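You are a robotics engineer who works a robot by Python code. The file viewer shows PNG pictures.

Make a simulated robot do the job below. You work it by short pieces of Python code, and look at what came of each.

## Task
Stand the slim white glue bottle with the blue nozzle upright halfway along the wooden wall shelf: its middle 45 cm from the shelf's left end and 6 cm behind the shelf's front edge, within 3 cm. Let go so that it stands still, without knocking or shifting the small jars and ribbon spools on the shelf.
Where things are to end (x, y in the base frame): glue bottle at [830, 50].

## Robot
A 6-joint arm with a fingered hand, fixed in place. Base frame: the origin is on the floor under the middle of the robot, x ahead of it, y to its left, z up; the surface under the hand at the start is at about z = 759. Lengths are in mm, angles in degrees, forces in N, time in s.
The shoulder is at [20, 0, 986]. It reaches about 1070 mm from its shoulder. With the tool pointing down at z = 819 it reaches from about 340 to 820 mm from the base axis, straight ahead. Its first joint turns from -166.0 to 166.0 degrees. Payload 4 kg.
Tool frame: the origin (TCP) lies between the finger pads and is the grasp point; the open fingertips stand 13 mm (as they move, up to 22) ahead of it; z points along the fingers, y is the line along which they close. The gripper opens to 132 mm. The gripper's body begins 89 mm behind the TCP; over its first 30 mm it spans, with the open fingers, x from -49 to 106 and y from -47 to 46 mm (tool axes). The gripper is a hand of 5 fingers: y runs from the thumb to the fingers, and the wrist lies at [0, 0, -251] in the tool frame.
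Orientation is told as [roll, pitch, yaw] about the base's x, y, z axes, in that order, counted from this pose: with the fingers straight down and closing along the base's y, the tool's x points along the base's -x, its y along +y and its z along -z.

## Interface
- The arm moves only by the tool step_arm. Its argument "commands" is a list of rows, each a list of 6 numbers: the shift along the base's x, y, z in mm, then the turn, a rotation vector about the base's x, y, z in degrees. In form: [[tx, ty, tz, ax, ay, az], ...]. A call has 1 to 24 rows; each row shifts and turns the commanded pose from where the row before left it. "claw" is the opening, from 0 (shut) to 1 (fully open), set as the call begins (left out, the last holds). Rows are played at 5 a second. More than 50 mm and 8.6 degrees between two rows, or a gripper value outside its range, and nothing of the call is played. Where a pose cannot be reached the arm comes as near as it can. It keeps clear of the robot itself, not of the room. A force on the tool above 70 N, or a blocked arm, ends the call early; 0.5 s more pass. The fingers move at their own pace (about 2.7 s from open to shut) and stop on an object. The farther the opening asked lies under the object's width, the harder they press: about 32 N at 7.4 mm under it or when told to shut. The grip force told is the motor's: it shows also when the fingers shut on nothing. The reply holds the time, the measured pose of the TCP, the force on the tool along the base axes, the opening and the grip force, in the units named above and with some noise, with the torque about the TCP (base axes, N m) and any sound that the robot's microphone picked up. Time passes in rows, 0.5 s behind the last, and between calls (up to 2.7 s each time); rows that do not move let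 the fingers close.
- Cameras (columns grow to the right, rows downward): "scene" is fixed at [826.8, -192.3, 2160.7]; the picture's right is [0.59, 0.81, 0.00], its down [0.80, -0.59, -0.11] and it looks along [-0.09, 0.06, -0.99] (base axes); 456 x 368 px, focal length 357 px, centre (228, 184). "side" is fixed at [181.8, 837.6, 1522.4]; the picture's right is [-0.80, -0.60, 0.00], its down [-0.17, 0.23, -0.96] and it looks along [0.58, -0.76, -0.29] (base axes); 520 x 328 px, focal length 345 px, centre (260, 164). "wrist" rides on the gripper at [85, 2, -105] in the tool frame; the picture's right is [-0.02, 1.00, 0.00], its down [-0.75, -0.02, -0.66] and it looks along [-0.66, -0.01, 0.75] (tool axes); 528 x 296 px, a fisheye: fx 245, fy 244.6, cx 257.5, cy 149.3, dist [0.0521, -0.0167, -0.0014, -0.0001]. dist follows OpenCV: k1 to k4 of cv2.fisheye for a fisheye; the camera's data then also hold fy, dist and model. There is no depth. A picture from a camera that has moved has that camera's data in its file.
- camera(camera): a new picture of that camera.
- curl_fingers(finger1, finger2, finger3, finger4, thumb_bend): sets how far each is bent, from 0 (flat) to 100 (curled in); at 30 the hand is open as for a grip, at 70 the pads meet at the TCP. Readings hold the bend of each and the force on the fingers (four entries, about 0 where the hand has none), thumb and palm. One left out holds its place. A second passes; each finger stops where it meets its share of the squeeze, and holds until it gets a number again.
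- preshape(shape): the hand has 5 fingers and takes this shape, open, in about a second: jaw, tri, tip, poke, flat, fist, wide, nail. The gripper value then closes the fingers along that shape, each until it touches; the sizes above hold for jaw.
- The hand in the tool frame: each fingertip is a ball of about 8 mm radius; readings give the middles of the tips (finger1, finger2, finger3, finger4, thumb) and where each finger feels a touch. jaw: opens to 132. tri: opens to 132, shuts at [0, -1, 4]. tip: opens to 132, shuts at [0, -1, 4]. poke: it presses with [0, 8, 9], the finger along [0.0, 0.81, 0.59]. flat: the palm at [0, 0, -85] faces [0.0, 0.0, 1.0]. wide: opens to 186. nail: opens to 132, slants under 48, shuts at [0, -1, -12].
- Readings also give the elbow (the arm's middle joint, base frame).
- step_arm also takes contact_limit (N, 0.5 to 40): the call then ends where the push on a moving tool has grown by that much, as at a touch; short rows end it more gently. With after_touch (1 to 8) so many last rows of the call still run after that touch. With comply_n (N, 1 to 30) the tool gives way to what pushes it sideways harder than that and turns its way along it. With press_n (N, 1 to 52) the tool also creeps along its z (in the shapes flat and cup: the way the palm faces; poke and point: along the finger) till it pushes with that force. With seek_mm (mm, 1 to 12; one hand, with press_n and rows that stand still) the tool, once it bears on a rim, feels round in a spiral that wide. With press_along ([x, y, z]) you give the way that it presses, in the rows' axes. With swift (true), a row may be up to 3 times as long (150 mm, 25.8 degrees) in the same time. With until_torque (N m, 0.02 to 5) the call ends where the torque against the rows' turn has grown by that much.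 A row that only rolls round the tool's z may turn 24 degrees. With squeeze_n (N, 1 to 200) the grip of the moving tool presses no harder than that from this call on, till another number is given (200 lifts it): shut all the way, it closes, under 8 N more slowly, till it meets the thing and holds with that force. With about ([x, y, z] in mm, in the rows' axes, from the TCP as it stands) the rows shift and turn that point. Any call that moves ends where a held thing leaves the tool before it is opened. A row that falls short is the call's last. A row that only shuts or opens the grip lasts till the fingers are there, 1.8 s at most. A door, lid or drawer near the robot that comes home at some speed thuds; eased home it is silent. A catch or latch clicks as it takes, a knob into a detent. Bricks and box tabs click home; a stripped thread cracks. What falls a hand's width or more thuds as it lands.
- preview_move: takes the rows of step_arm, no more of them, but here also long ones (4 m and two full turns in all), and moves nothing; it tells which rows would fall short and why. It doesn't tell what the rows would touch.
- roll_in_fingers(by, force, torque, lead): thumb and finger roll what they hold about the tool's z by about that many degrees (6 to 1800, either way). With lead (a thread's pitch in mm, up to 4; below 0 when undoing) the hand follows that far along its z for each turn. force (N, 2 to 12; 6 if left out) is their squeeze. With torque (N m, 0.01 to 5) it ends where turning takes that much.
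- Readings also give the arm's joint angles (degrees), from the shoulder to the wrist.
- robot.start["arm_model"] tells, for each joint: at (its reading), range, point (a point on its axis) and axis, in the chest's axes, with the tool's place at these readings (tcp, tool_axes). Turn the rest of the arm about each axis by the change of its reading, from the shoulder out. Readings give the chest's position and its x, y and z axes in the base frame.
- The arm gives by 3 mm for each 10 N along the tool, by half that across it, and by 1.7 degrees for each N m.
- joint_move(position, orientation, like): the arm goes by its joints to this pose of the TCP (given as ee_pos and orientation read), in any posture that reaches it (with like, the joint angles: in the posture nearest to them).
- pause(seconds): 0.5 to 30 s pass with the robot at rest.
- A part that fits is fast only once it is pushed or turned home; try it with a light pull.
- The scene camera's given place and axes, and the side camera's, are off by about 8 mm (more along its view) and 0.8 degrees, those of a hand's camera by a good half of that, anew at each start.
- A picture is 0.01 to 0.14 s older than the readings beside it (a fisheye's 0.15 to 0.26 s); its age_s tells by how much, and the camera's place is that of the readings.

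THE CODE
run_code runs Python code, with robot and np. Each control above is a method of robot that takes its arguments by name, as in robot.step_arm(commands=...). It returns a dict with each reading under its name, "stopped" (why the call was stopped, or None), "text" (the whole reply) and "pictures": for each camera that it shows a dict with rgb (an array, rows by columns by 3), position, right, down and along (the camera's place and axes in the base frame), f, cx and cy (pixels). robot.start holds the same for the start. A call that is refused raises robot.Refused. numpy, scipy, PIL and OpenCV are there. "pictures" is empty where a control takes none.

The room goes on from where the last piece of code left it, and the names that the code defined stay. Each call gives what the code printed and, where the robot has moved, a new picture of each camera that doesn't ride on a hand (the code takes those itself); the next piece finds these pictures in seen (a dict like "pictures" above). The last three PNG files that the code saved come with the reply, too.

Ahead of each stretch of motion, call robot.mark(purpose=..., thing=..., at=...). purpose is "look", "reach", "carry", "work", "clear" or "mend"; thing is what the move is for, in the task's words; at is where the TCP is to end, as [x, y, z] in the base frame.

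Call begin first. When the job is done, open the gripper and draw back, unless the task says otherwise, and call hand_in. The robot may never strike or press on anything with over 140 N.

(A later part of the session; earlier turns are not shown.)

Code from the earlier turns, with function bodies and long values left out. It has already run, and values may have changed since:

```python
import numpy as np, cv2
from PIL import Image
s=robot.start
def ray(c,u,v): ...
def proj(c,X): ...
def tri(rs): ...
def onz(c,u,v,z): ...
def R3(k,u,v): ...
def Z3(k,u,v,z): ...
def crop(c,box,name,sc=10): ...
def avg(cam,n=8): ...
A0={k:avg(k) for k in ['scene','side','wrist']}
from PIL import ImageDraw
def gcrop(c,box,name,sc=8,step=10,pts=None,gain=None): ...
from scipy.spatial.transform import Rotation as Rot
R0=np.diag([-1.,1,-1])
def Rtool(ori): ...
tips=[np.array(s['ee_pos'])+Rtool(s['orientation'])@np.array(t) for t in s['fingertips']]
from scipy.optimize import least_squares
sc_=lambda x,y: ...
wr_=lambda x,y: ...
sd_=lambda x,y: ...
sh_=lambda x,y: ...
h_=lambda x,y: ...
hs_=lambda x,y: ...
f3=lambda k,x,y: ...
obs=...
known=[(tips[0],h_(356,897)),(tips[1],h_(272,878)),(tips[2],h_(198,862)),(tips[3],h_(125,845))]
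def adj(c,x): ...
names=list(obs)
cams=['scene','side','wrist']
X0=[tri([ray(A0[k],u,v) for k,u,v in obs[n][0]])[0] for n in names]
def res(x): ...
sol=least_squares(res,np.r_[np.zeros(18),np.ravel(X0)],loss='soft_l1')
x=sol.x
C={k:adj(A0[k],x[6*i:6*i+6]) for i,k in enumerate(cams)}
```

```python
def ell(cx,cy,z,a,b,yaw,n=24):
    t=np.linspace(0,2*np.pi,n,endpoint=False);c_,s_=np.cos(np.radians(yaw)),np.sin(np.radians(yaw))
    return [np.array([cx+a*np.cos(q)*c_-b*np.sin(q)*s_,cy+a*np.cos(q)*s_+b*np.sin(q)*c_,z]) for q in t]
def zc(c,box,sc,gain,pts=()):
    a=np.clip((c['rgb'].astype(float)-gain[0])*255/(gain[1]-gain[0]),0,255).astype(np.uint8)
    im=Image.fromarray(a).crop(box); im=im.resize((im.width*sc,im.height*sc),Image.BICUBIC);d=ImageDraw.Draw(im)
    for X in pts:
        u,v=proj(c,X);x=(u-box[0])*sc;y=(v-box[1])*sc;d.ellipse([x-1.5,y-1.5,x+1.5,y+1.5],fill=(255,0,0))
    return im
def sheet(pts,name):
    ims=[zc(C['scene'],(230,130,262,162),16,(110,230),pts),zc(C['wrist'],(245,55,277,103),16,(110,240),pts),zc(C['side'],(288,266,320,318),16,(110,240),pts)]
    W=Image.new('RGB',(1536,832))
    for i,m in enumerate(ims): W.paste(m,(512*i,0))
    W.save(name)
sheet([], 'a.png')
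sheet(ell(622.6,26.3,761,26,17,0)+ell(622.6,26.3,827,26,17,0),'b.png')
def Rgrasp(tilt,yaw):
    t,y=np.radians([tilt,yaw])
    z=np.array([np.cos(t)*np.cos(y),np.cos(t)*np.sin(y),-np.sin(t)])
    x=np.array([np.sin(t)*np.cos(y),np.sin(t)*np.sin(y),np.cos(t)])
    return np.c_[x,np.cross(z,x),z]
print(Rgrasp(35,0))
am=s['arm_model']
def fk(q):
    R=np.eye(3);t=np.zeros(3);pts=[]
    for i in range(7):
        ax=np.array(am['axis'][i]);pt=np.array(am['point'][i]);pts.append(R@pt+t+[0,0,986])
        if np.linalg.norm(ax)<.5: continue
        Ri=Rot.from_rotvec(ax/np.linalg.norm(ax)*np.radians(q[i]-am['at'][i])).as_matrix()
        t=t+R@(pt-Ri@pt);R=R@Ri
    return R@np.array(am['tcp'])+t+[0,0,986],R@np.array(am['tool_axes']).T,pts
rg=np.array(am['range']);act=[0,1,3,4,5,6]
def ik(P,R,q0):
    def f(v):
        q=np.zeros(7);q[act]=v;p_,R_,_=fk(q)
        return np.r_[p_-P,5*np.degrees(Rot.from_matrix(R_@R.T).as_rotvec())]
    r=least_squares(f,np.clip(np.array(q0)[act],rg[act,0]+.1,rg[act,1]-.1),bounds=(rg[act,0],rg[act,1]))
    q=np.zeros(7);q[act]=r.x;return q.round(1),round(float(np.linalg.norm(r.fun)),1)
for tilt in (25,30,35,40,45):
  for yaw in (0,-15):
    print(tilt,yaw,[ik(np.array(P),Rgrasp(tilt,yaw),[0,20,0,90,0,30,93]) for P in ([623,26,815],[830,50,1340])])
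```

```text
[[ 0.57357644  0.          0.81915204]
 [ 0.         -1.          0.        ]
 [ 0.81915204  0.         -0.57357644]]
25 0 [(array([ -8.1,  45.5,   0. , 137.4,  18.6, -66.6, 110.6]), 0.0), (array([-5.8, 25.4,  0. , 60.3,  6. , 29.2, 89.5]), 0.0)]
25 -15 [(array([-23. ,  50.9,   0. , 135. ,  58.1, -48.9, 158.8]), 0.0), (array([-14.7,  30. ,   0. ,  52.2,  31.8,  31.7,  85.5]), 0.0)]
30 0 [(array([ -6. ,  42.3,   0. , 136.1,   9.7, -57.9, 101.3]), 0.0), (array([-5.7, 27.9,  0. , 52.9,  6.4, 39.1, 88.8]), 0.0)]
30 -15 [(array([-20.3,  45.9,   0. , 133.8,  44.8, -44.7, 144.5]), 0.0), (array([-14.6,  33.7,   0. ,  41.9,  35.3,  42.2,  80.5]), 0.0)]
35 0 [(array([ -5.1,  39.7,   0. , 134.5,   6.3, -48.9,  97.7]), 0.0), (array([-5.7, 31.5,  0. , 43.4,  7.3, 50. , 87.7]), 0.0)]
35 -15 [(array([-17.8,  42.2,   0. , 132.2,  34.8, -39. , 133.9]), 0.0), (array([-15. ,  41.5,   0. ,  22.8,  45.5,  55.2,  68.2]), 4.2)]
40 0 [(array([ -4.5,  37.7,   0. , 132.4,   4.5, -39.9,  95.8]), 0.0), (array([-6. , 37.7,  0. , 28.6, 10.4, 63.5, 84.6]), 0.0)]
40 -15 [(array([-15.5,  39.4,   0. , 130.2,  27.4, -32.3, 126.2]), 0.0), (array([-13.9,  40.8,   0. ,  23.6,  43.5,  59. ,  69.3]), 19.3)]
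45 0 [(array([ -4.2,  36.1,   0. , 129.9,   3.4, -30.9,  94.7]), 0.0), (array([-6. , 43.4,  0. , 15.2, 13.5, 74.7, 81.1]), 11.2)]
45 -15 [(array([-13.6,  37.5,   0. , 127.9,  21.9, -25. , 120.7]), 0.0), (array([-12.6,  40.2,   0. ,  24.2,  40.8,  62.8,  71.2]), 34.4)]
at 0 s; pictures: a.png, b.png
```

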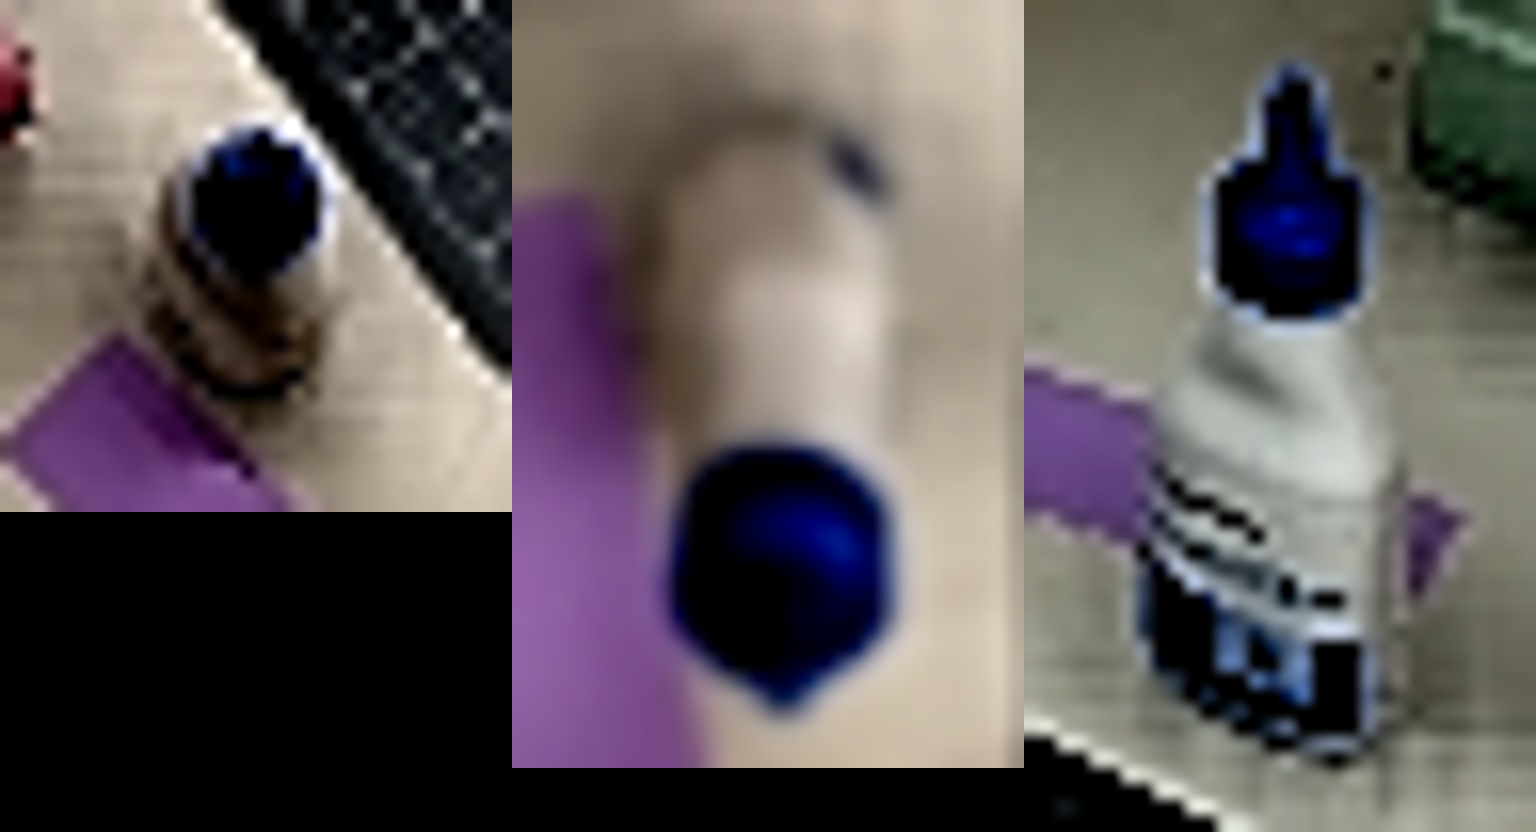

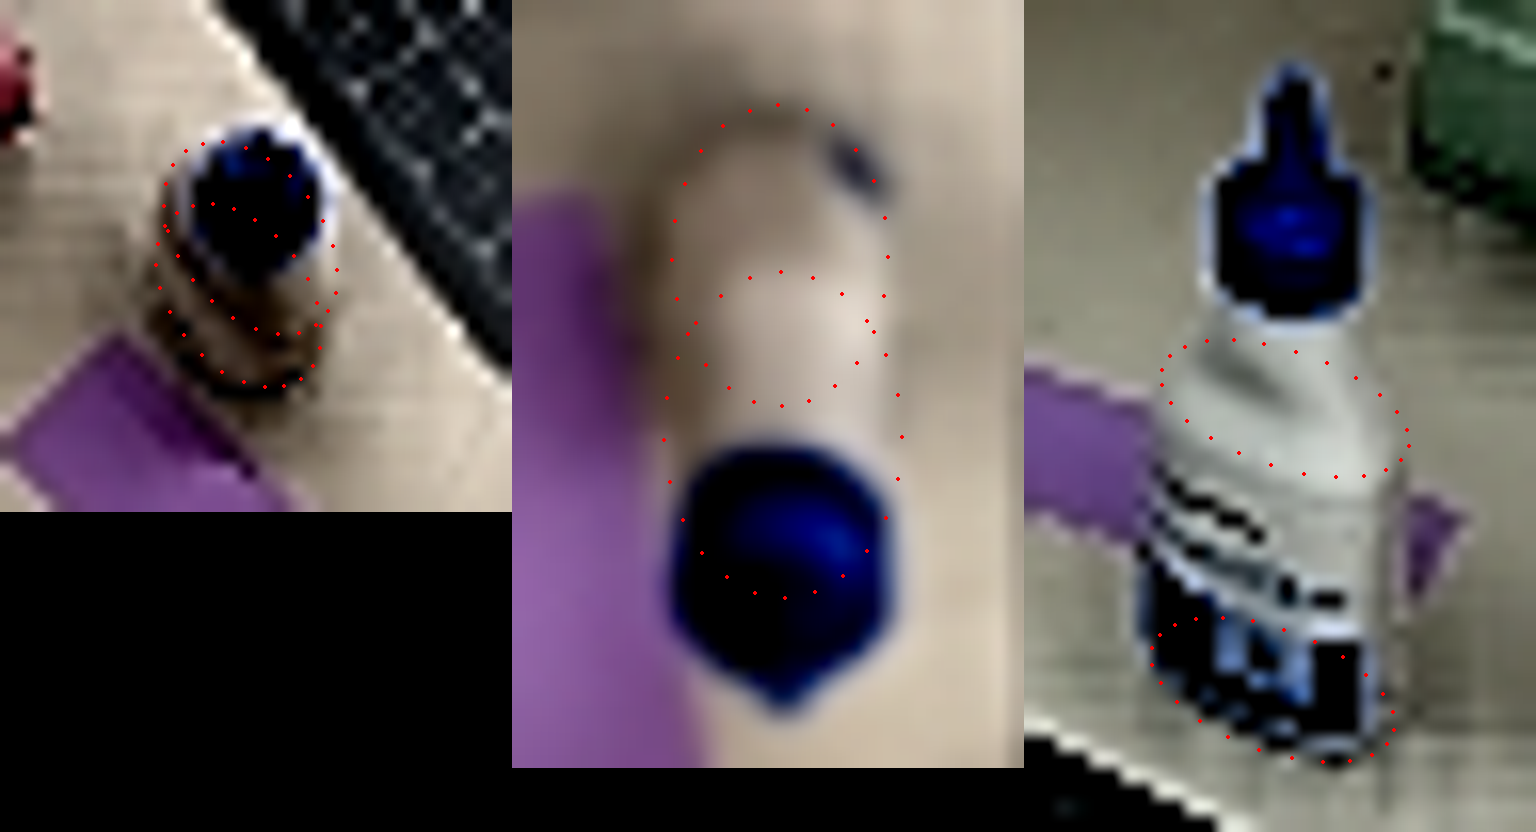

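```python
TILT=38.
RG=Rgrasp(TILT,0)
def rows_from(poses,P,R):
    rows=[]
    for Pn,Rn in poses:
        rows.append([float(v) for v in np.r_[Pn-P,np.degrees(Rot.from_matrix(Rn@R.T).as_rotvec())]]);P,R=Pn,Rn
    return rows
Ps=np.array(s['ee_pos']);Rs=Rtool(s['orientation'])
PRE=np.array([528.,26,908])
N=24
w=np.ones(N);w[[0,-1]]=.6;w[[1,-2]]=.95;ts=np.cumsum(w)/w.sum()
w2=np.sin(np.pi*(np.arange(N)+.7)/(N+.4))**.7;tp=np.cumsum(w2)/w2.sum()
poses=[]
for t,u in zip(ts,tp):
    R=Rot.from_euler('y',-(90-TILT)*t,degrees=True).as_matrix()@Rot.from_euler('z',-180*t,degrees=True).as_matrix()@R0
    poses.append((Ps+(PRE-Ps)*u,R))
print(np.abs(poses[-1][1]-RG).max())
rows1=rows_from(poses,Ps,Rs)
print(np.round([[np.linalg.norm(r[:3]),np.linalg.norm(r[3:])] for r in rows1],1).T)
print(robot.preview_move(commands=rows1)['text'])
hand=[[x,y,z] for x in(-51,0,51) for y,z in((82,13),(111,-5),(46,-89),(-47,-89),(46,-138),(-47,-138),(85,-50))]+[[0,-86,11],[0,-86,-40],[-68,0,-115],[-68,0,-150],[106,0,-105],[90,0,-85]]
hand=np.array(hand,float)
q=np.array(s['joint angles'])
for P,R in poses[2::3]:
    H=P+hand@R.T;q,e=ik(P,R,q);print(P.round(),'zmin',H[:,2].min().round(),'xmax',H[:,0].max().round(),q,e)
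```

```text
1.2246467991473532e-16
[[ 3.6  6.7  9.1 11.3 13.1 14.7 16.  17.2 18.1 18.7 19.2 19.4 19.4 19.2
  18.7 18.1 17.2 16.  14.7 13.1 11.3  9.1  6.7  3.6]
 [ 4.9  7.7  8.1  8.1  8.1  8.1  8.1  8.1  8.1  8.1  8.1  8.1  8.1  8.1
   8.1  8.1  8.1  8.1  8.1  8.1  8.1  8.1  7.7  4.9]]
every row is in reach
fingertips at the last pose, as now bent (base frame): [[553.0, -48.0, 933.0], [539.0, -48.0, 915.0], [524.0, -48.0, 896.0], [510.0, -48.0, 878.0], [530.0, 102.0, 907.0]]
[ 466.   23. 1216.] zmin 1202.0 xmax 550.0 [ -3.7   2.8   0.   89.1   2.8  82.3 -69.2] 0.0
[ 473.   24. 1178.] zmin 1155.0 xmax 583.0 [ -3.9   0.    0.   99.1   2.3  68.3 -45.1] 0.0
[ 483.   24. 1128.] zmin 1092.0 xmax 597.0 [ -4.1  -1.3   0.  110.    2.2  52.1 -21.2] 0.0
[ 495.   25. 1072.] zmin 1024.0 xmax 592.0 [ -4.4  -0.6   0.  120.5   2.3  34.1   2.6] 0.0
[ 506.   25. 1016.] zmin 964.0 xmax 606.0 [ -4.7   2.5   0.  129.9   2.6  14.8  26.7] 0.0
[516.  26. 965.] zmin 919.0 xmax 601.0 [ -5.1   7.9   0.  137.7   3.3  -4.9  51. ] 0.0
[524.  26. 927.] zmin 898.0 xmax 586.0 [ -5.7  14.4   0.  143.5   4.5 -24.   76. ] 0.0
[528.  26. 908.] zmin 860.0 xmax 570.0 [ -6.5  19.5   0.  147.    6.5 -38.   98.1] 1.3
at 0 s; pictures: scene, side
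```

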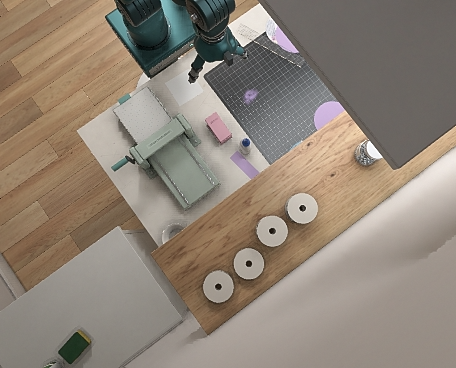

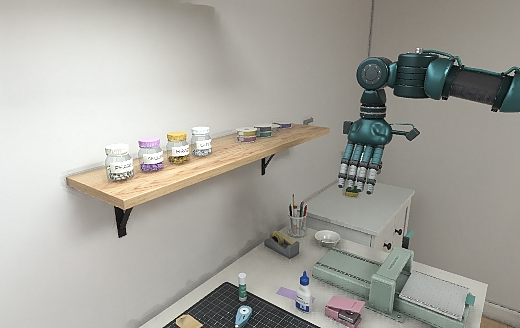

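```python
PRE=np.array([552.,26,888])
poses=[]
for t,u in zip(ts,tp):
    R=Rot.from_euler('y',-(90-TILT)*t,degrees=True).as_matrix()@Rot.from_euler('z',-180*t,degrees=True).as_matrix()@R0
    P=Ps+(PRE-Ps)*u; P[0]=Ps[0]+(PRE[0]-Ps[0])*u**1.5
    poses.append((P,R))
rows1=rows_from(poses,Ps,Rs)
def dbox(H,lo,hi): return np.linalg.norm(np.maximum(np.maximum(np.array(lo)-H,H-np.array(hi)),0),axis=1).min()
q=np.array(s['joint angles']);mins=[]
for P,R in poses:
    H=P+hand@R.T;q,e=ik(P,R,q)
    mins.append([dbox(H,[596,9,759],[650,43,905]),dbox(H,[450,-41,759],[555,13,827]),dbox(H,[385,-330,759],[470,-105,890]),dbox(H,[770,-400,1235],[970,500,1260]),e])
mins=np.array(mins);print(mins.min(0).round(),mins[:,4].max(),q)
pv=robot.preview_move(commands=rows1)['text'];print(pv)
if mins[:,:4].min()>10 and pv.startswith('every row'):
    robot.mark(purpose='reach',thing='glue bottle',at=[623,26,818])
    r=robot.preshape(shape='tri');print(r['text'])
    r=robot.step_arm(commands=rows1,claw=0.65);print(r['text'])
    W1=avg('wrist',4);gcrop(W1,(0,0,528,296),'a.png',sc=3,step=50)
```

```text
[ 63.  20.  44. 189.   0.] 0.0 [ -6.   24.2   0.  144.1   6.2 -40.1  97.7]
every row is in reach
fingertips at the last pose, as now bent (base frame): [[577.0, -48.0, 913.0], [563.0, -48.0, 895.0], [548.0, -48.0, 876.0], [534.0, -48.0, 858.0], [554.0, 102.0, 887.0]]
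t: 0.9
ee_pos: [461.7, 23.2, 1235.5]
orientation: [0.1, 0.0, 0.0]
force: [0.3, -0.9, -1.1]
moment: [-0.02, 0.0, 0.01]
width: 132.2
gripper_force: 0.1
shape: tri
bend: [6.0, 30.0, 30.0, 6.0, 27.0]
finger forces: [0.0, 0.0, 0.1, 0.0, 0.1, 0.1]
fingertips: [[34.9, 98.7, -8.3], [11.3, 74.6, 5.5], [-11.9, 74.2, 5.5], [-35.1, 98.3, -8.9], [0.4, -76.7, 3.1]]
joint angles: [-2.8, 5.8, 0.0, 82.1, -0.8, 92.1, -86.4]
elbow: [107.0, 4.1, 1435.1]
chest position: [-0.1, -0.1, 986.1]
chest axes: [[1.0, 0.0, 0.0], [0.0, 1.0, 0.0], [0.0, 0.0, 1.0]]
t: 6.2
ee_pos: [550.9, 25.6, 889.3]
orientation: [-0.2, 51.6, 179.7]
force: [0.4, 0.6, 0.5]
moment: [-0.01, -0.03, -0.01]
width: 82.9
gripper_force: 0.0
shape: tri
bend: [2.0, 44.0, 44.0, 2.0, 45.0]
finger forces: [0.1, 0.1, 0.1, 0.1, 0.1, 0.0]
fingertips: [[35.8, 101.7, -12.3], [11.7, 51.5, 5.0], [-11.6, 50.4, 4.8], [-34.4, 102.5, -13.0], [-0.3, -53.0, 3.0]]
joint angles: [-5.9, 23.9, 0.0, 144.0, 6.0, -39.3, 97.7]
elbow: [240.3, 19.8, 1383.6]
joints allow a turn about the tool's z of: [70.0, -270.0]
chest position: [-0.1, -0.1, 986.1]
chest axes: [[1.0, 0.0, 0.0], [0.0, 1.0, 0.0], [0.0, 0.0, 1.0]]
at 6 s; pictures: scene, side, a.png
```

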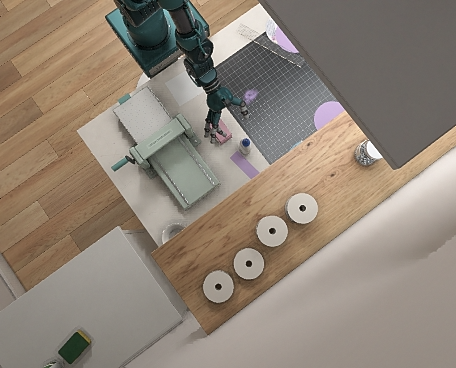

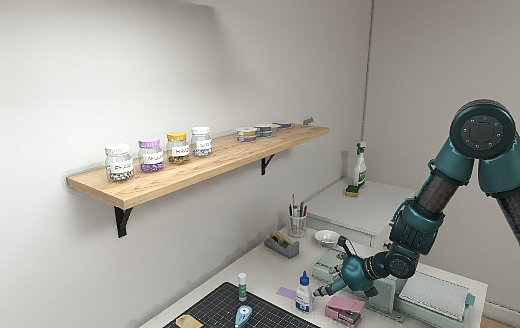

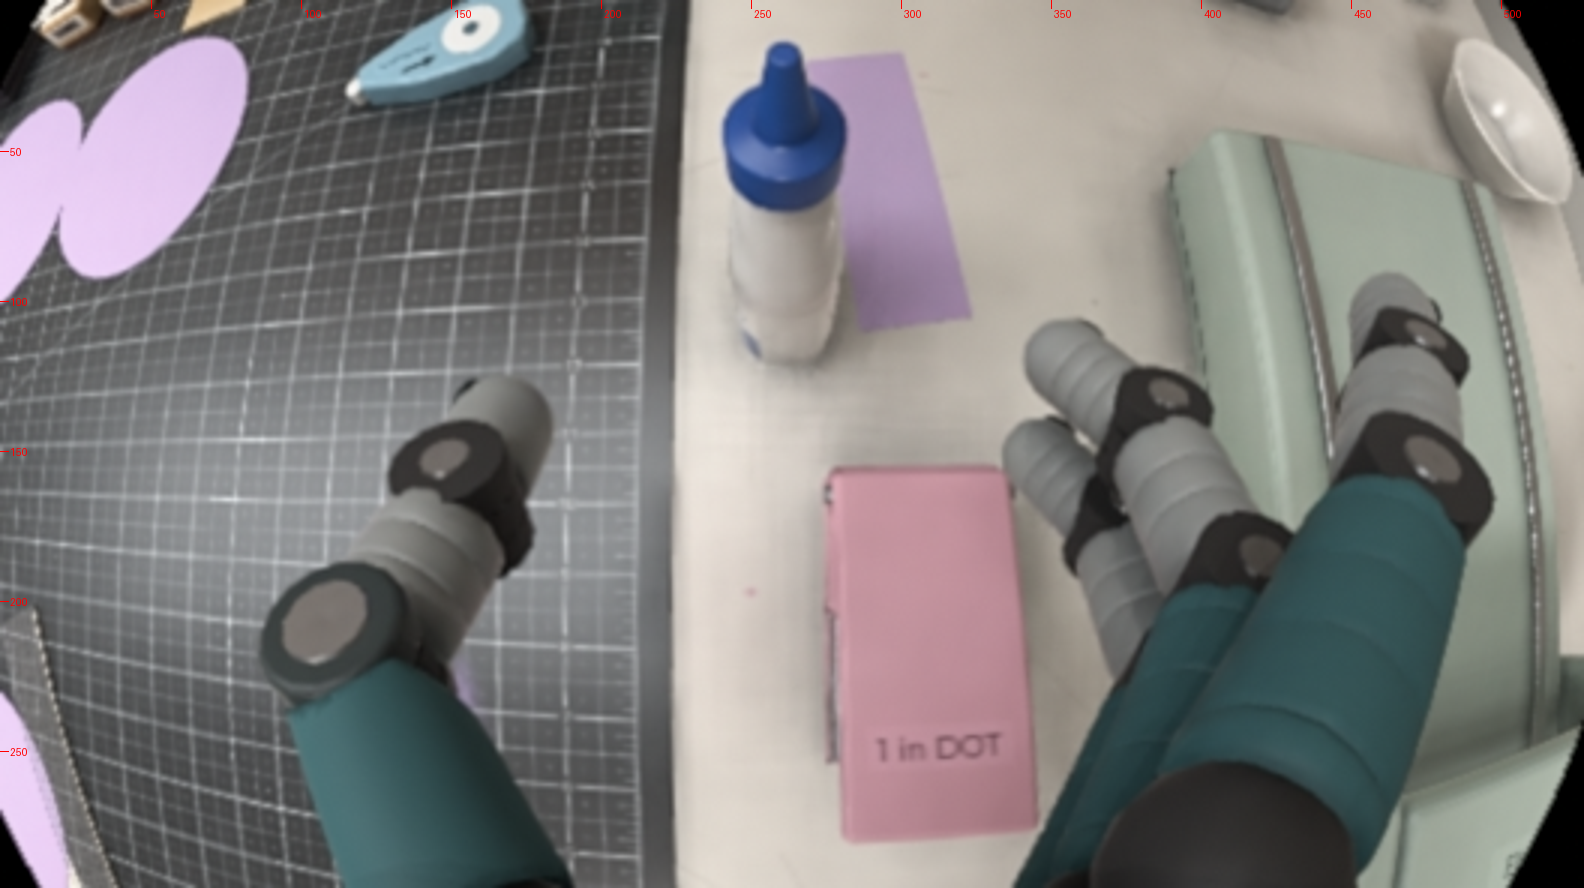

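```python
print({a:b for a,b in W1.items() if a!='rgb'})
def adjw(c,x):
    # offset fixed in the camera's own axes (x given in base axes at the start pose)
    B0=np.c_[A0['wrist']['right'],A0['wrist']['down'],A0['wrist']['along']];B=np.c_[c['right'],c['down'],c['along']];T=B@B0.T
    return adj(c,np.r_[T@x[:3],T@x[3:6]])
w1=lambda x,y:('w1',x/3,y/3)
for n,o in {'paperA':w1(972,318),'paperB':w1(862,332),'paperC':w1(903,53),'punchRL':w1(843,842),'punchRR':w1(1038,828),'punchFL':w1(832,468),'punchFR':w1(1004,466),'tip':w1(784,53)}.items():
    obs[n][0].append(o)
def mk(x):
    C={k:adj(A0[k],x[6*i:6*i+6]) for i,k in enumerate(cams)};C['w1']=adjw(W1,x[12:18]);return C
def res(x):
    C=mk(x);r=[]
    for i,k in enumerate(cams):
        sg=(6,.5) if k!='wrist' else (3,.3)
        r+=list(x[6*i:6*i+3]/sg[0])+list(x[6*i+3:6*i+6]/sg[1])
    for j,n in enumerate(names):
        X=x[18+3*j:21+3*j]
        for k,u,v in obs[n][0]: r+=list((proj(C[k],X)-[u,v])/(.6 if k!='w1' else 1.))
        if obs[n][1]: r.append((X[2]-obs[n][1])/1.)
    for X,(k,u,v) in known: r+=list((proj(C[k],X)-[u,v])/.8)
    return np.array(r)
x=least_squares(res,x,loss='soft_l1').x;C=mk(x);print(x[:18].reshape(3,6).round(2))
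for j,n in enumerate(names):
    X=x[18+3*j:21+3*j];print(n,X.round(1),[(proj(C[k],X)-[u,v]).round(1).tolist() for k,u,v in obs[n][0]])
B=x[18+3*names.index('tip'):][:3]
pts=ell(B[0],B[1],761,26,16,0)+ell(B[0],B[1],825,26,16,0)+ell(B[0],B[1],876,14,14,0)
a=zc(C['w1'],(225,5,305,130),8,(60,240),pts);b=zc(C['w1'],(225,5,305,130),8,(120,230))
Wd=Image.new('RGB',(1280,1000));Wd.paste(a,(0,0));Wd.paste(b,(640,0));Wd.save('a.png')
```

```text
{'position': array([ 520.9,   23.4, 1019.9]), 'right': array([-0.0161, -0.9997, -0.0185]), 'down': array([-0.983 ,  0.0192, -0.1828]), 'along': array([ 0.183 ,  0.0153, -0.983 ]), 'f': 245.0, 'cx': 257.5, 'cy': 149.3, 'fy': 244.6, 'dist': array([ 0.0521, -0.0167, -0.0014, -0.0001]), 'model': 'fisheye', 'age_s': 0.198}
[[-1.88 -5.57 -0.84 -0.13  0.23  0.18]
 [-1.62 -0.88  1.21  0.33  0.1   0.02]
 [ 0.47 -0.8  -0.36 -0.49 -0.22 -0.05]]
paperA [617.9 -46.4 759.2] [[-0.2, -0.0], [0.2, -0.1], [0.1, -0.2], [-0.1, -0.3]]
paperB [612.   -4.3 759.2] [[-0.1, -0.1], [0.3, -0.0], [0.4, -0.1]]
paperC [744.2 -29.  759.3] [[-0.2, 0.1], [-0.1, -0.2], [-0.3, 0.5]]
paperD [738.5  14.  759.3] [[-0.0, 0.0], [0.0, 0.0]]
punchRL [450.4  11.2 826.8] [[0.2, -0.6], [-0.6, -0.1], [-0.1, 0.0], [-0.2, -0.1]]
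punchRR [451.4 -41.7 828.1] [[-0.1, -0.8], [0.1, 0.1], [0.4, 0.0], [0.1, -0.5]]
punchFL [553.4  10.9 803.1] [[0.8, 0.2], [0.4, 0.2], [0.0, -0.0], [0.6, 0.6]]
punchFR [553.1 -41.3 803. ] [[0.2, 0.5], [0.1, 0.1], [-0.1, -0.2], [0.1, 0.6]]
tip [623.7  24.1 900.3] [[-0.2, 1.4], [-0.2, -0.5], [0.3, 0.0], [-0.5, -0.3]]
cap [623.7  24.8 866.4] [[0.0, 0.0], [0.0, 0.1], [0.2, 0.1]]
bolt [ 484.7 -116.3  767.6] [[-0.1, 0.0], [0.1, 0.0]]
matC [914.8  68.5 761.1] [[-0.1, -0.2], [-0.2, 0.0]]
shFR [ 773.2 -400.3 1261.1] [[0.0, 0.0], [0.0, -0.0]]
shFL [ 768.1  501.3 1259.4] [[-0.0, -0.1], [-0.0, -0.1]]
spool [ 899.9  -36.3 1298.9] [[-0.2, -0.1], [-0.4, -0.1]]
stick [807.4 105.4 853.8] [[0.0, 0.2], [0.1, 0.2]]
archA [ 391.9 -110.3  884.4] [[-0.3, -0.2], [-0.3, 0.1]]
sponge [ 856.1 -910.1  820.9] [[0.2, 0.0], [-0.0, 0.3], [-0.5, 0.1]]
tableC [ 167.9 -478.1  759.1] [[-0.0, 0.1], [-0.0, 0.1]]
at 6 s; pictures: a.png
```

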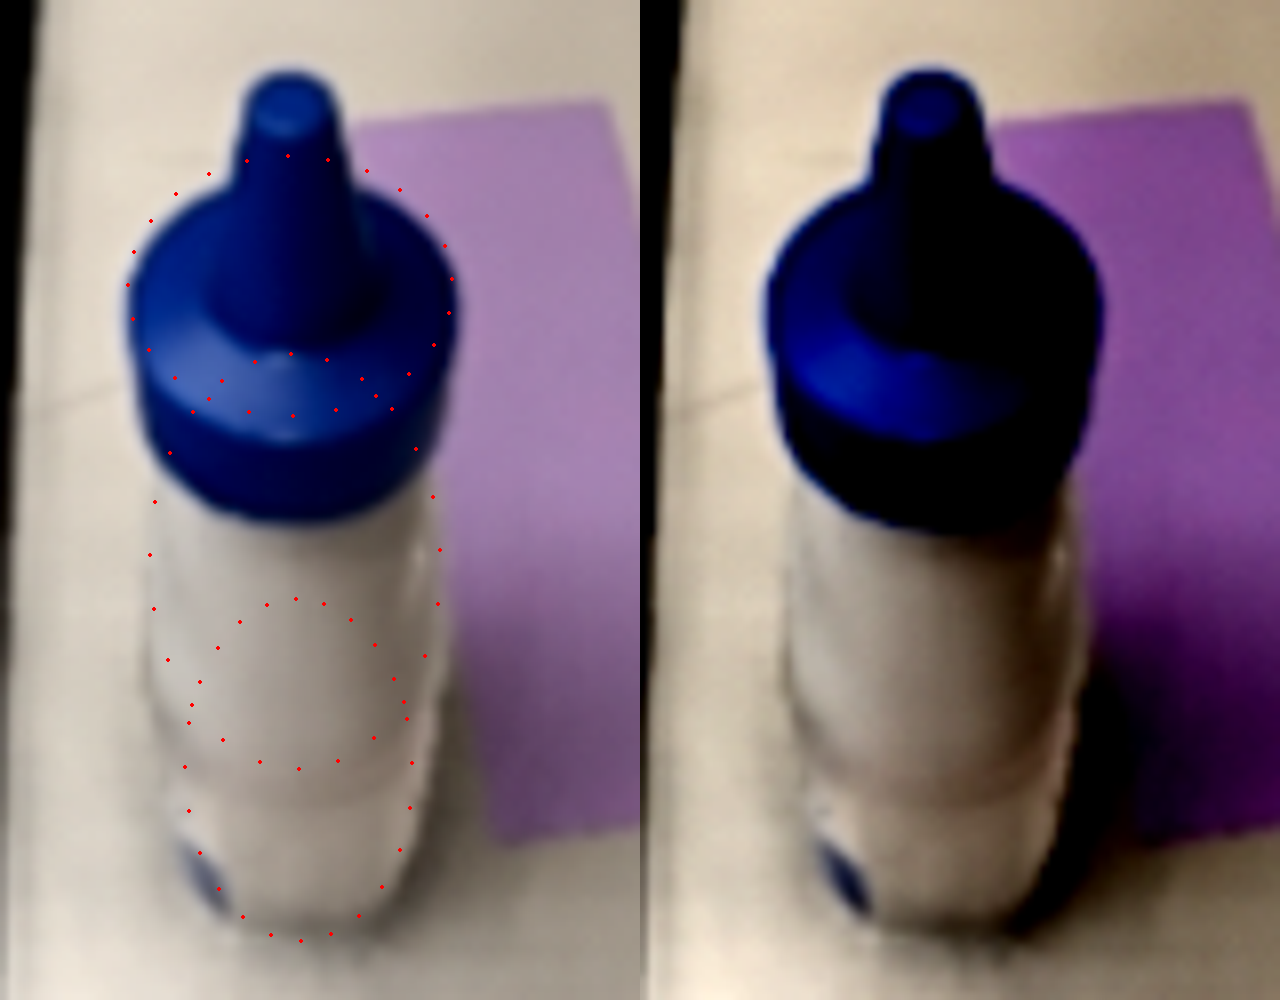

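```python
from scipy.spatial.transform import Slerp
def ease(n): 
    t=np.arange(1,n+1)/n; return (1-np.cos(np.pi*t))/2
def bez(cp,t):
    cp=[np.array(c,float) for c in cp]
    while len(cp)>1: cp=[a*(1-t)+b*t for a,b in zip(cp[:-1],cp[1:])]
    return cp[0]
Pc,Rc=PRE.copy(),RG.copy()
G=np.array([621.,24,815.5]);RG2=Rgrasp(40,0)
sl=Slerp([0,1],Rot.from_matrix([Rc,RG2]))
poses=[(bez([Pc,[598,24,850],G],t),sl(t).as_matrix()) for t in ease(9)]
rows=rows_from(poses,Pc,Rc)
f4=np.array([[-35,33+69*u,-83+70*u] for u in np.linspace(0,1,20)]+[[-60,0,-115],[-60,0,-150],[-40,0,-95]])
def dpunch(H):
    xs=np.linspace(450,555,40);ys=np.linspace(-42,12,20);S=np.array([[a,b,828-(a-450)*25/103] for a in xs for b in ys])
    return np.linalg.norm(H[:,None]-S[None],axis=2).min(1)
print([dpunch(P+f4@R.T).min().round(1) for P,R in poses])
print(robot.preview_move(commands=rows)['text'])
robot.mark(purpose='reach',thing='glue bottle',at=G.tolist())
r=robot.step_arm(commands=rows);print(r['text']);Pc,Rc=G.copy(),RG2.copy()
W2=avg('wrist',2);gcrop(W2,(0,0,528,296),'a.png',sc=3,step=50)
gcrop(avg('side',3),(260,235,440,328),'b.png')
```

```text
[np.float64(63.3), np.float64(59.3), np.float64(53.2), np.float64(45.5), np.float64(37.3), np.float64(29.5), np.float64(23.1), np.float64(19.4), np.float64(18.1)]
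every row is in reach
fingertips at the last pose, as now bent (base frame): [[633.0, -78.0, 851.0], [632.0, -27.0, 822.0], [617.0, -27.0, 803.0], [588.0, -78.0, 797.0], [623.0, 77.0, 814.0]]
t: 8.4
ee_pos: [620.1, 24.3, 816.1]
orientation: [0.1, 49.8, -179.9]
force: [-0.3, -1.0, -0.5]
moment: [0.0, 0.03, 0.01]
width: 82.9
gripper_force: 0.1
shape: tri
bend: [2.0, 44.0, 44.0, 2.0, 45.0]
finger forces: [0.0, 0.1, 0.0, 0.0, 0.1, 0.0]
fingertips: [[35.8, 101.7, -12.3], [11.7, 51.5, 5.0], [-11.6, 50.4, 4.8], [-34.4, 102.5, -13.0], [-0.3, -53.0, 3.0]]
joint angles: [-4.3, 37.4, 0.0, 132.7, 4.3, -39.8, 95.5]
elbow: [326.8, 21.6, 1322.9]
joints allow a turn about the tool's z of: [70.0, -260.0]
chest position: [-0.1, -0.1, 986.1]
chest axes: [[1.0, 0.0, 0.0], [0.0, 1.0, 0.0], [0.0, 0.0, 1.0]]
at 8 s; pictures: scene, side, a.png, b.png
```

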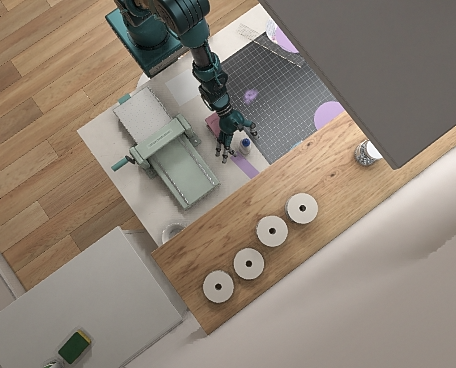

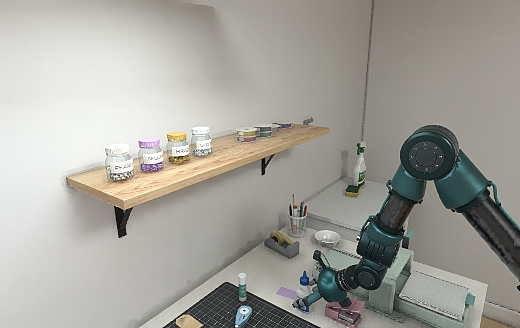

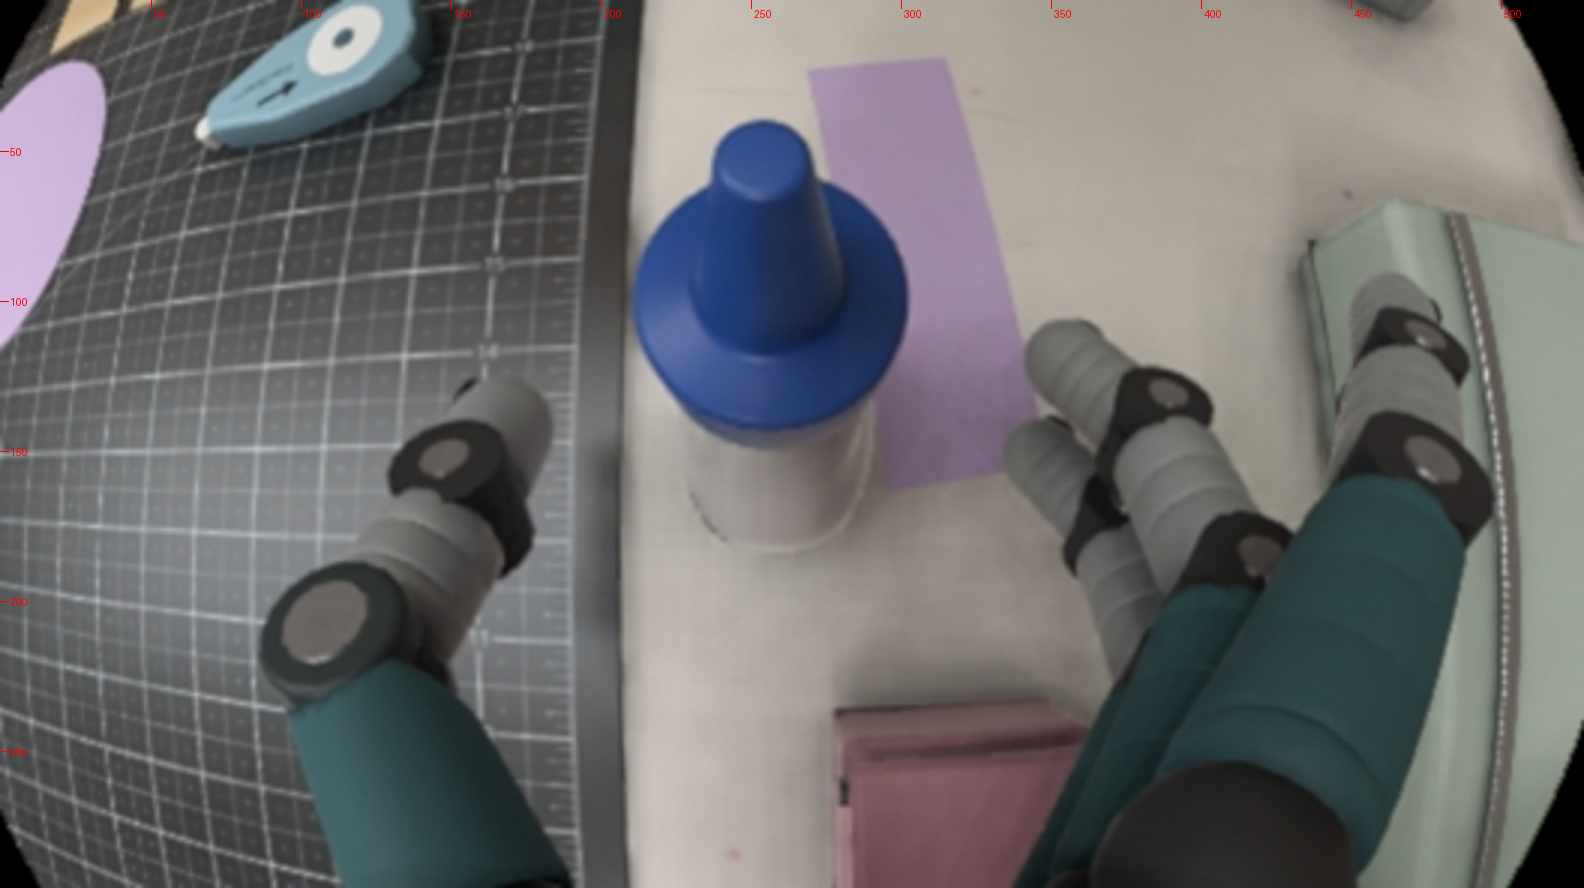

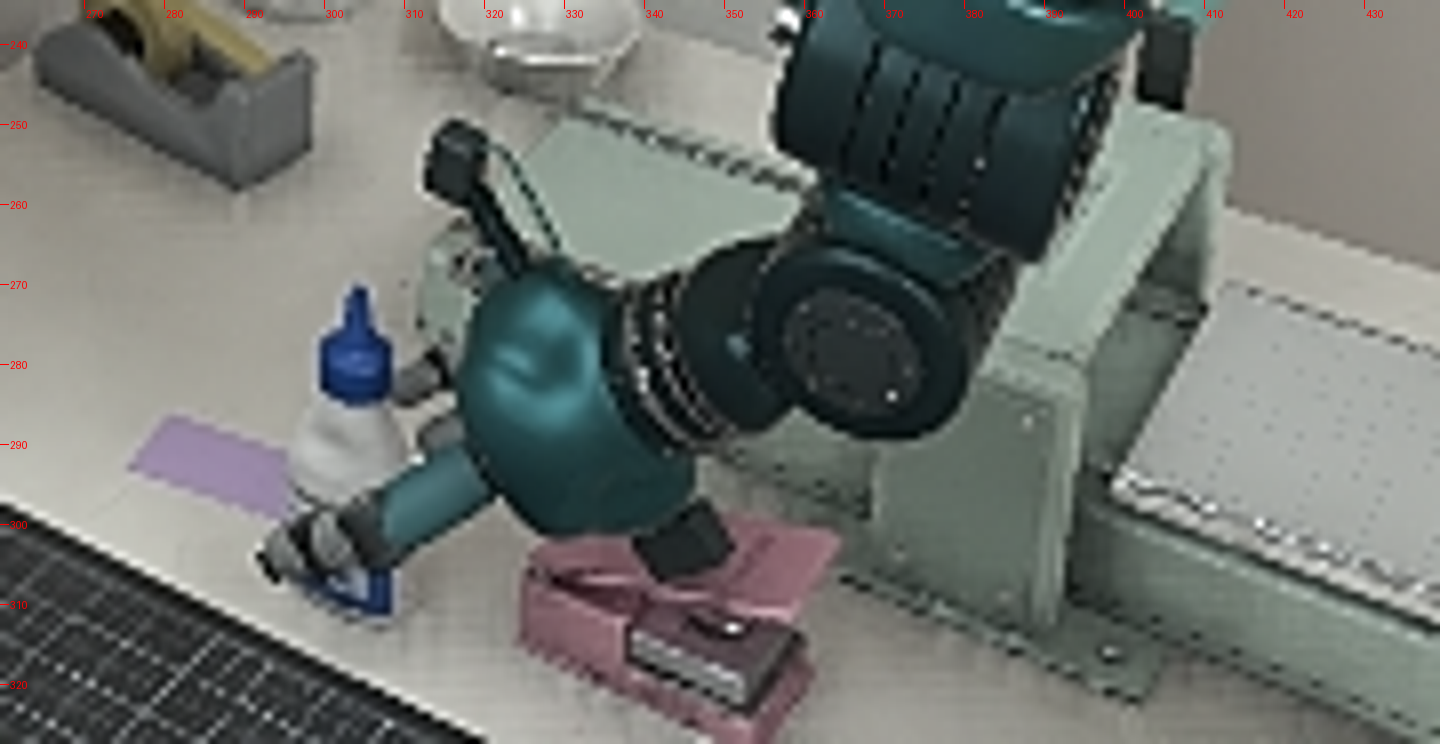

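```python
r=robot.step_arm(commands=[[0,0,0,0,0,0]],claw=0.0,squeeze_n=16);print(r['text'])
W3=avg('wrist',2);gcrop(W3,(0,0,528,296),'a.png',sc=3,step=50)
gcrop(avg('side',3),(260,235,440,328),'b.png')
```

```text
t: 11.8
ee_pos: [620.1, 24.4, 815.9]
orientation: [0.1, 49.8, -179.9]
force: [-0.7, 0.1, 0.1]
mean force: [0.16, -0.22, 0.07]
moment: [0.02, -0.02, -0.03]
width: 29.3
gripper_force: 16.1
shape: tri
bend: [10.0, 64.0, 64.0, 10.0, 59.0]
finger forces: [0.1, 7.0, 7.2, 0.0, 14.2, 0.0]
fingertips: [[35.0, 93.7, -4.2], [12.0, 17.3, 4.0], [-12.5, 17.9, 4.3], [-34.9, 94.0, -4.0], [0.2, -28.0, 2.7]]
touch: [-, [10.2, 12.7, 5.0], [-10.9, 12.5, 5.6], -, [-0.7, -19.7, 2.8]]
joint angles: [-4.3, 37.4, 0.0, 132.7, 4.3, -39.8, 95.5]
elbow: [326.8, 21.6, 1322.9]
joints allow a turn about the tool's z of: [70.0, -260.0]
chest position: [-0.1, -0.1, 986.1]
chest axes: [[1.0, 0.0, 0.0], [0.0, 1.0, 0.0], [0.0, 0.0, 1.0]]
at 12 s; pictures: scene, side, a.png, b.png
```

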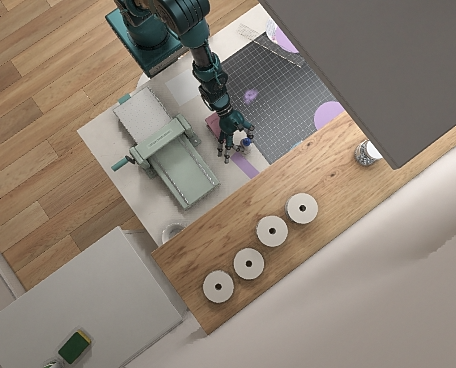

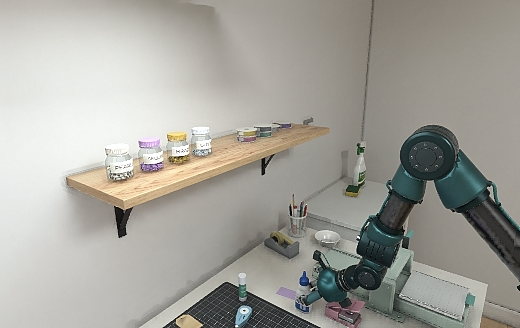

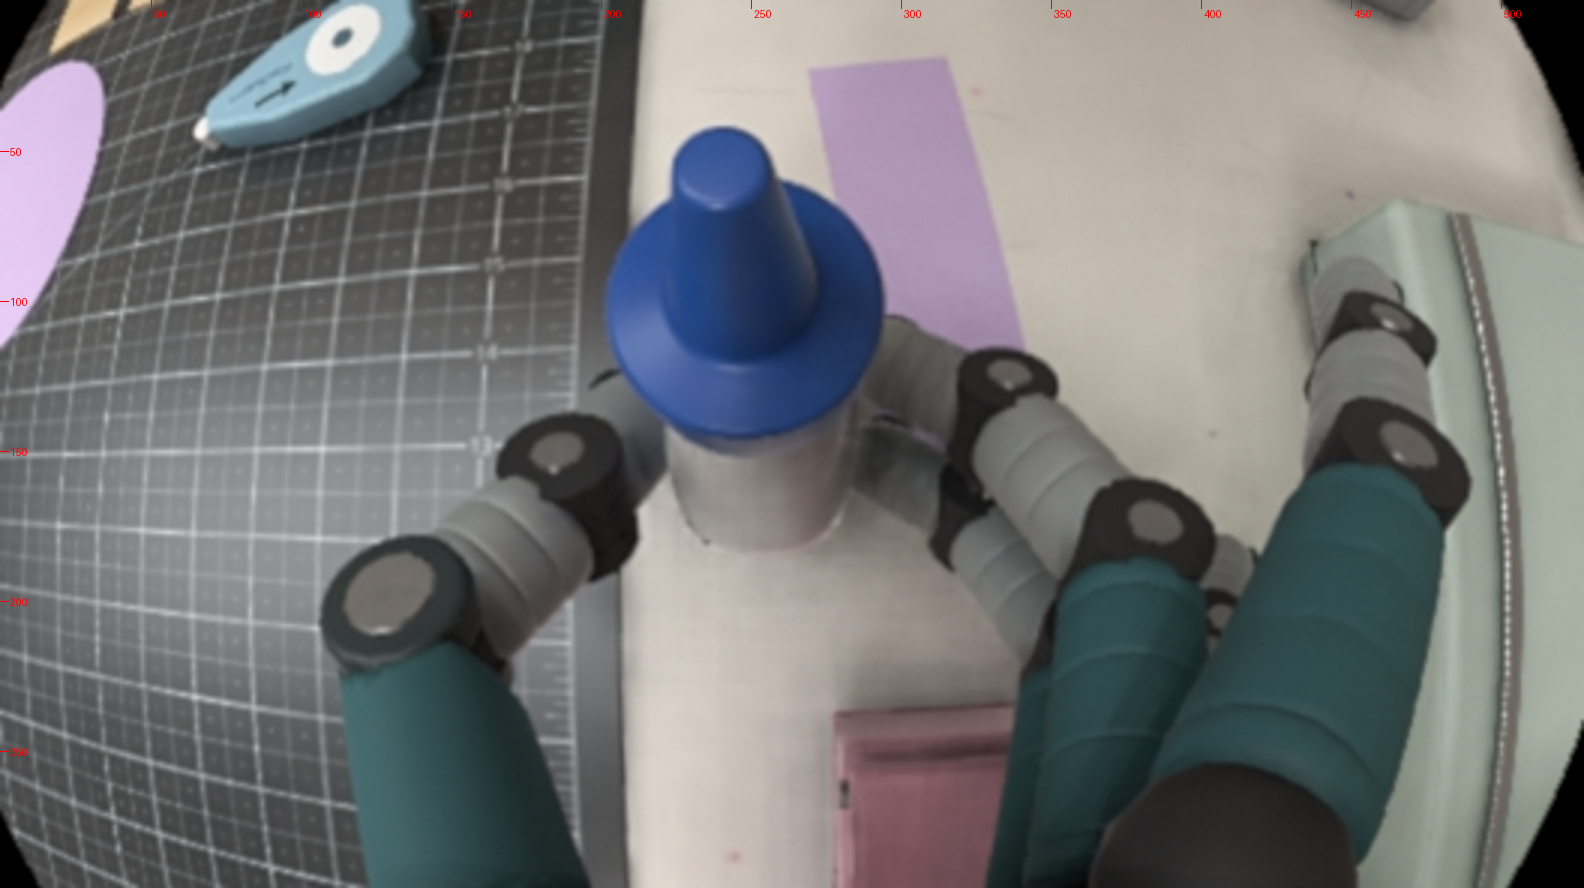

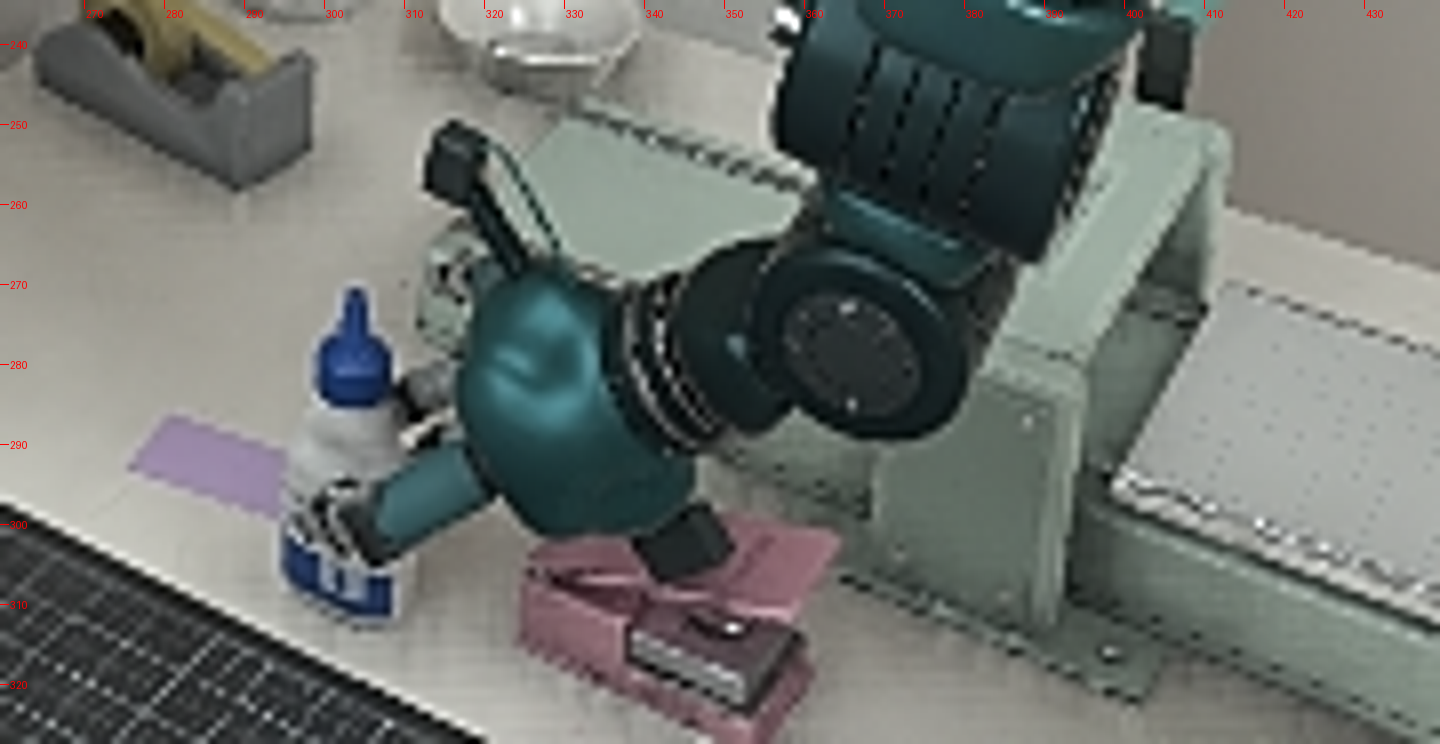

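```python
Hov=np.array([827.,46.5,1333])
cp=[Pc,[621,24,1100],[620,32,1400],[735,44,1385],Hov]
tt=np.linspace(0,1,600);cv=np.array([bez(cp,t) for t in tt]);L=np.r_[0,np.cumsum(np.linalg.norm(np.diff(cv,axis=0),axis=1))]
path=[np.array([np.interp(e*L[-1],L,cv[:,k]) for k in range(3)]) for e in ease(24)]
rows=rows_from([(P,Rc) for P in path],Pc,Rc)
bot=np.array(ell(3,3.5,-57,27,18,0)+ell(3,3.5,10,27,18,0)+ell(3,3.5,60,14,14,0)+[[3,3.5,88]])
hp=hand@Rc.T
print('len',L[-1].round(),'max row',max(np.linalg.norm(r_[:3]) for r_ in rows).round(1))
print('bottle clr',[dbox(P+bot,[770,-400,1235],[970,500,1260]).round() for P in path[10:]])
print('hand clr',min(dbox(P+hp,[770,-400,1235],[970,500,1260]).round() for P in cv))
print(np.round(path[12:]))
print(robot.preview_move(commands=rows)['text'])
```

```text
len 676.0 max row 44.1
bottle clr [np.float64(141.0), np.float64(122.0), np.float64(104.0), np.float64(91.0), np.float64(80.0), np.float64(61.0), np.float64(44.0), np.float64(40.0), np.float64(40.0), np.float64(35.0), np.float64(28.0), np.float64(21.0), np.float64(17.0), np.float64(16.0)]
hand clr 26.0
[[ 640.   30. 1197.]
 [ 649.   31. 1239.]
 [ 661.   33. 1279.]
 [ 679.   36. 1314.]
 [ 703.   38. 1342.]
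 [ 733.   41. 1356.]
 [ 762.   43. 1357.]
 [ 786.   45. 1352.]
 [ 804.   46. 1345.]
 [ 817.   46. 1338.]
 [ 824.   46. 1334.]
 [ 827.   46. 1333.]]
every row is in reach
fingertips at the last pose, as now bent (base frame): [[845.0, -47.0, 1364.0], [838.0, 29.0, 1340.0], [823.0, 29.0, 1321.0], [800.0, -47.0, 1310.0], [829.0, 75.0, 1332.0]]
at 12 s; pictures: scene, side
```

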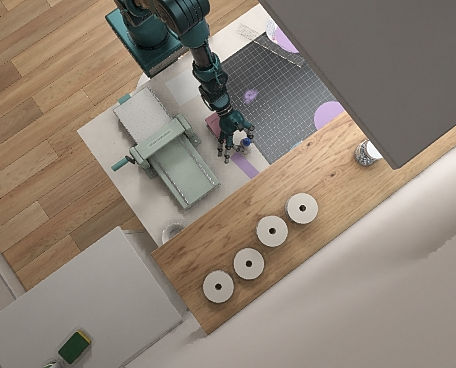

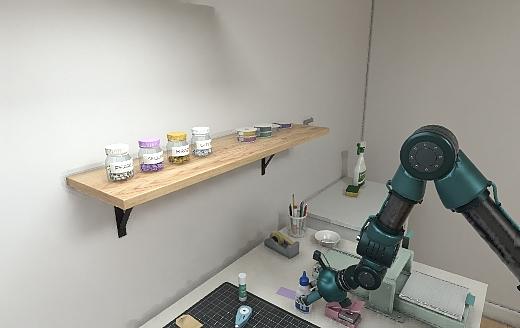

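```python
robot.mark(purpose='carry',thing='glue bottle',at=[827,46.5,1317])
r=robot.step_arm(commands=rows);print(r['text']);Pc=Hov.copy()
W4=avg('wrist',3);gcrop(W4,(0,0,528,296),'a.png',sc=3,step=50)
S4=avg('side',4);gcrop(S4,(170,70,330,190),'b.png')
gcrop(avg('scene',3),(250,90,400,240),'c.png',sc=6)
```

```text
t: 14.0
ee_pos: [620.2, 25.3, 958.1]
orientation: [0.1, 49.9, -179.9]
force: [0.4, -0.2, 0.8]
moment: [0.0, 0.01, 0.03]
width: 8.2
gripper_force: 0.1
shape: tri
bend: [3.0, 69.0, 69.0, 3.0, 65.0]
finger forces: [0.0, 0.0, 0.0, 0.0, 0.1, 0.1]
fingertips: [[34.5, 100.5, -11.4], [11.8, 10.0, 5.3], [-11.5, 8.9, 6.0], [-35.9, 100.8, -10.5], [-0.1, -16.9, 3.2]]
joint angles: [-4.2, 19.0, 0.0, 129.1, 3.4, -18.0, 93.7]
elbow: [210.7, 11.6, 1403.9]
joints allow a turn about the tool's z of: [70.0, -260.0]
chest position: [-0.2, -0.1, 986.1]
chest axes: [[1.0, 0.0, 0.0001], [0.0, 1.0, 0.0], [-0.0001, 0.0, 1.0]]
heard: thud
stopped in row 9: the held thing left the tool; the commanded pose is now the measured one
at 15 s; pictures: scene, side, a.png, b.png, c.png
```

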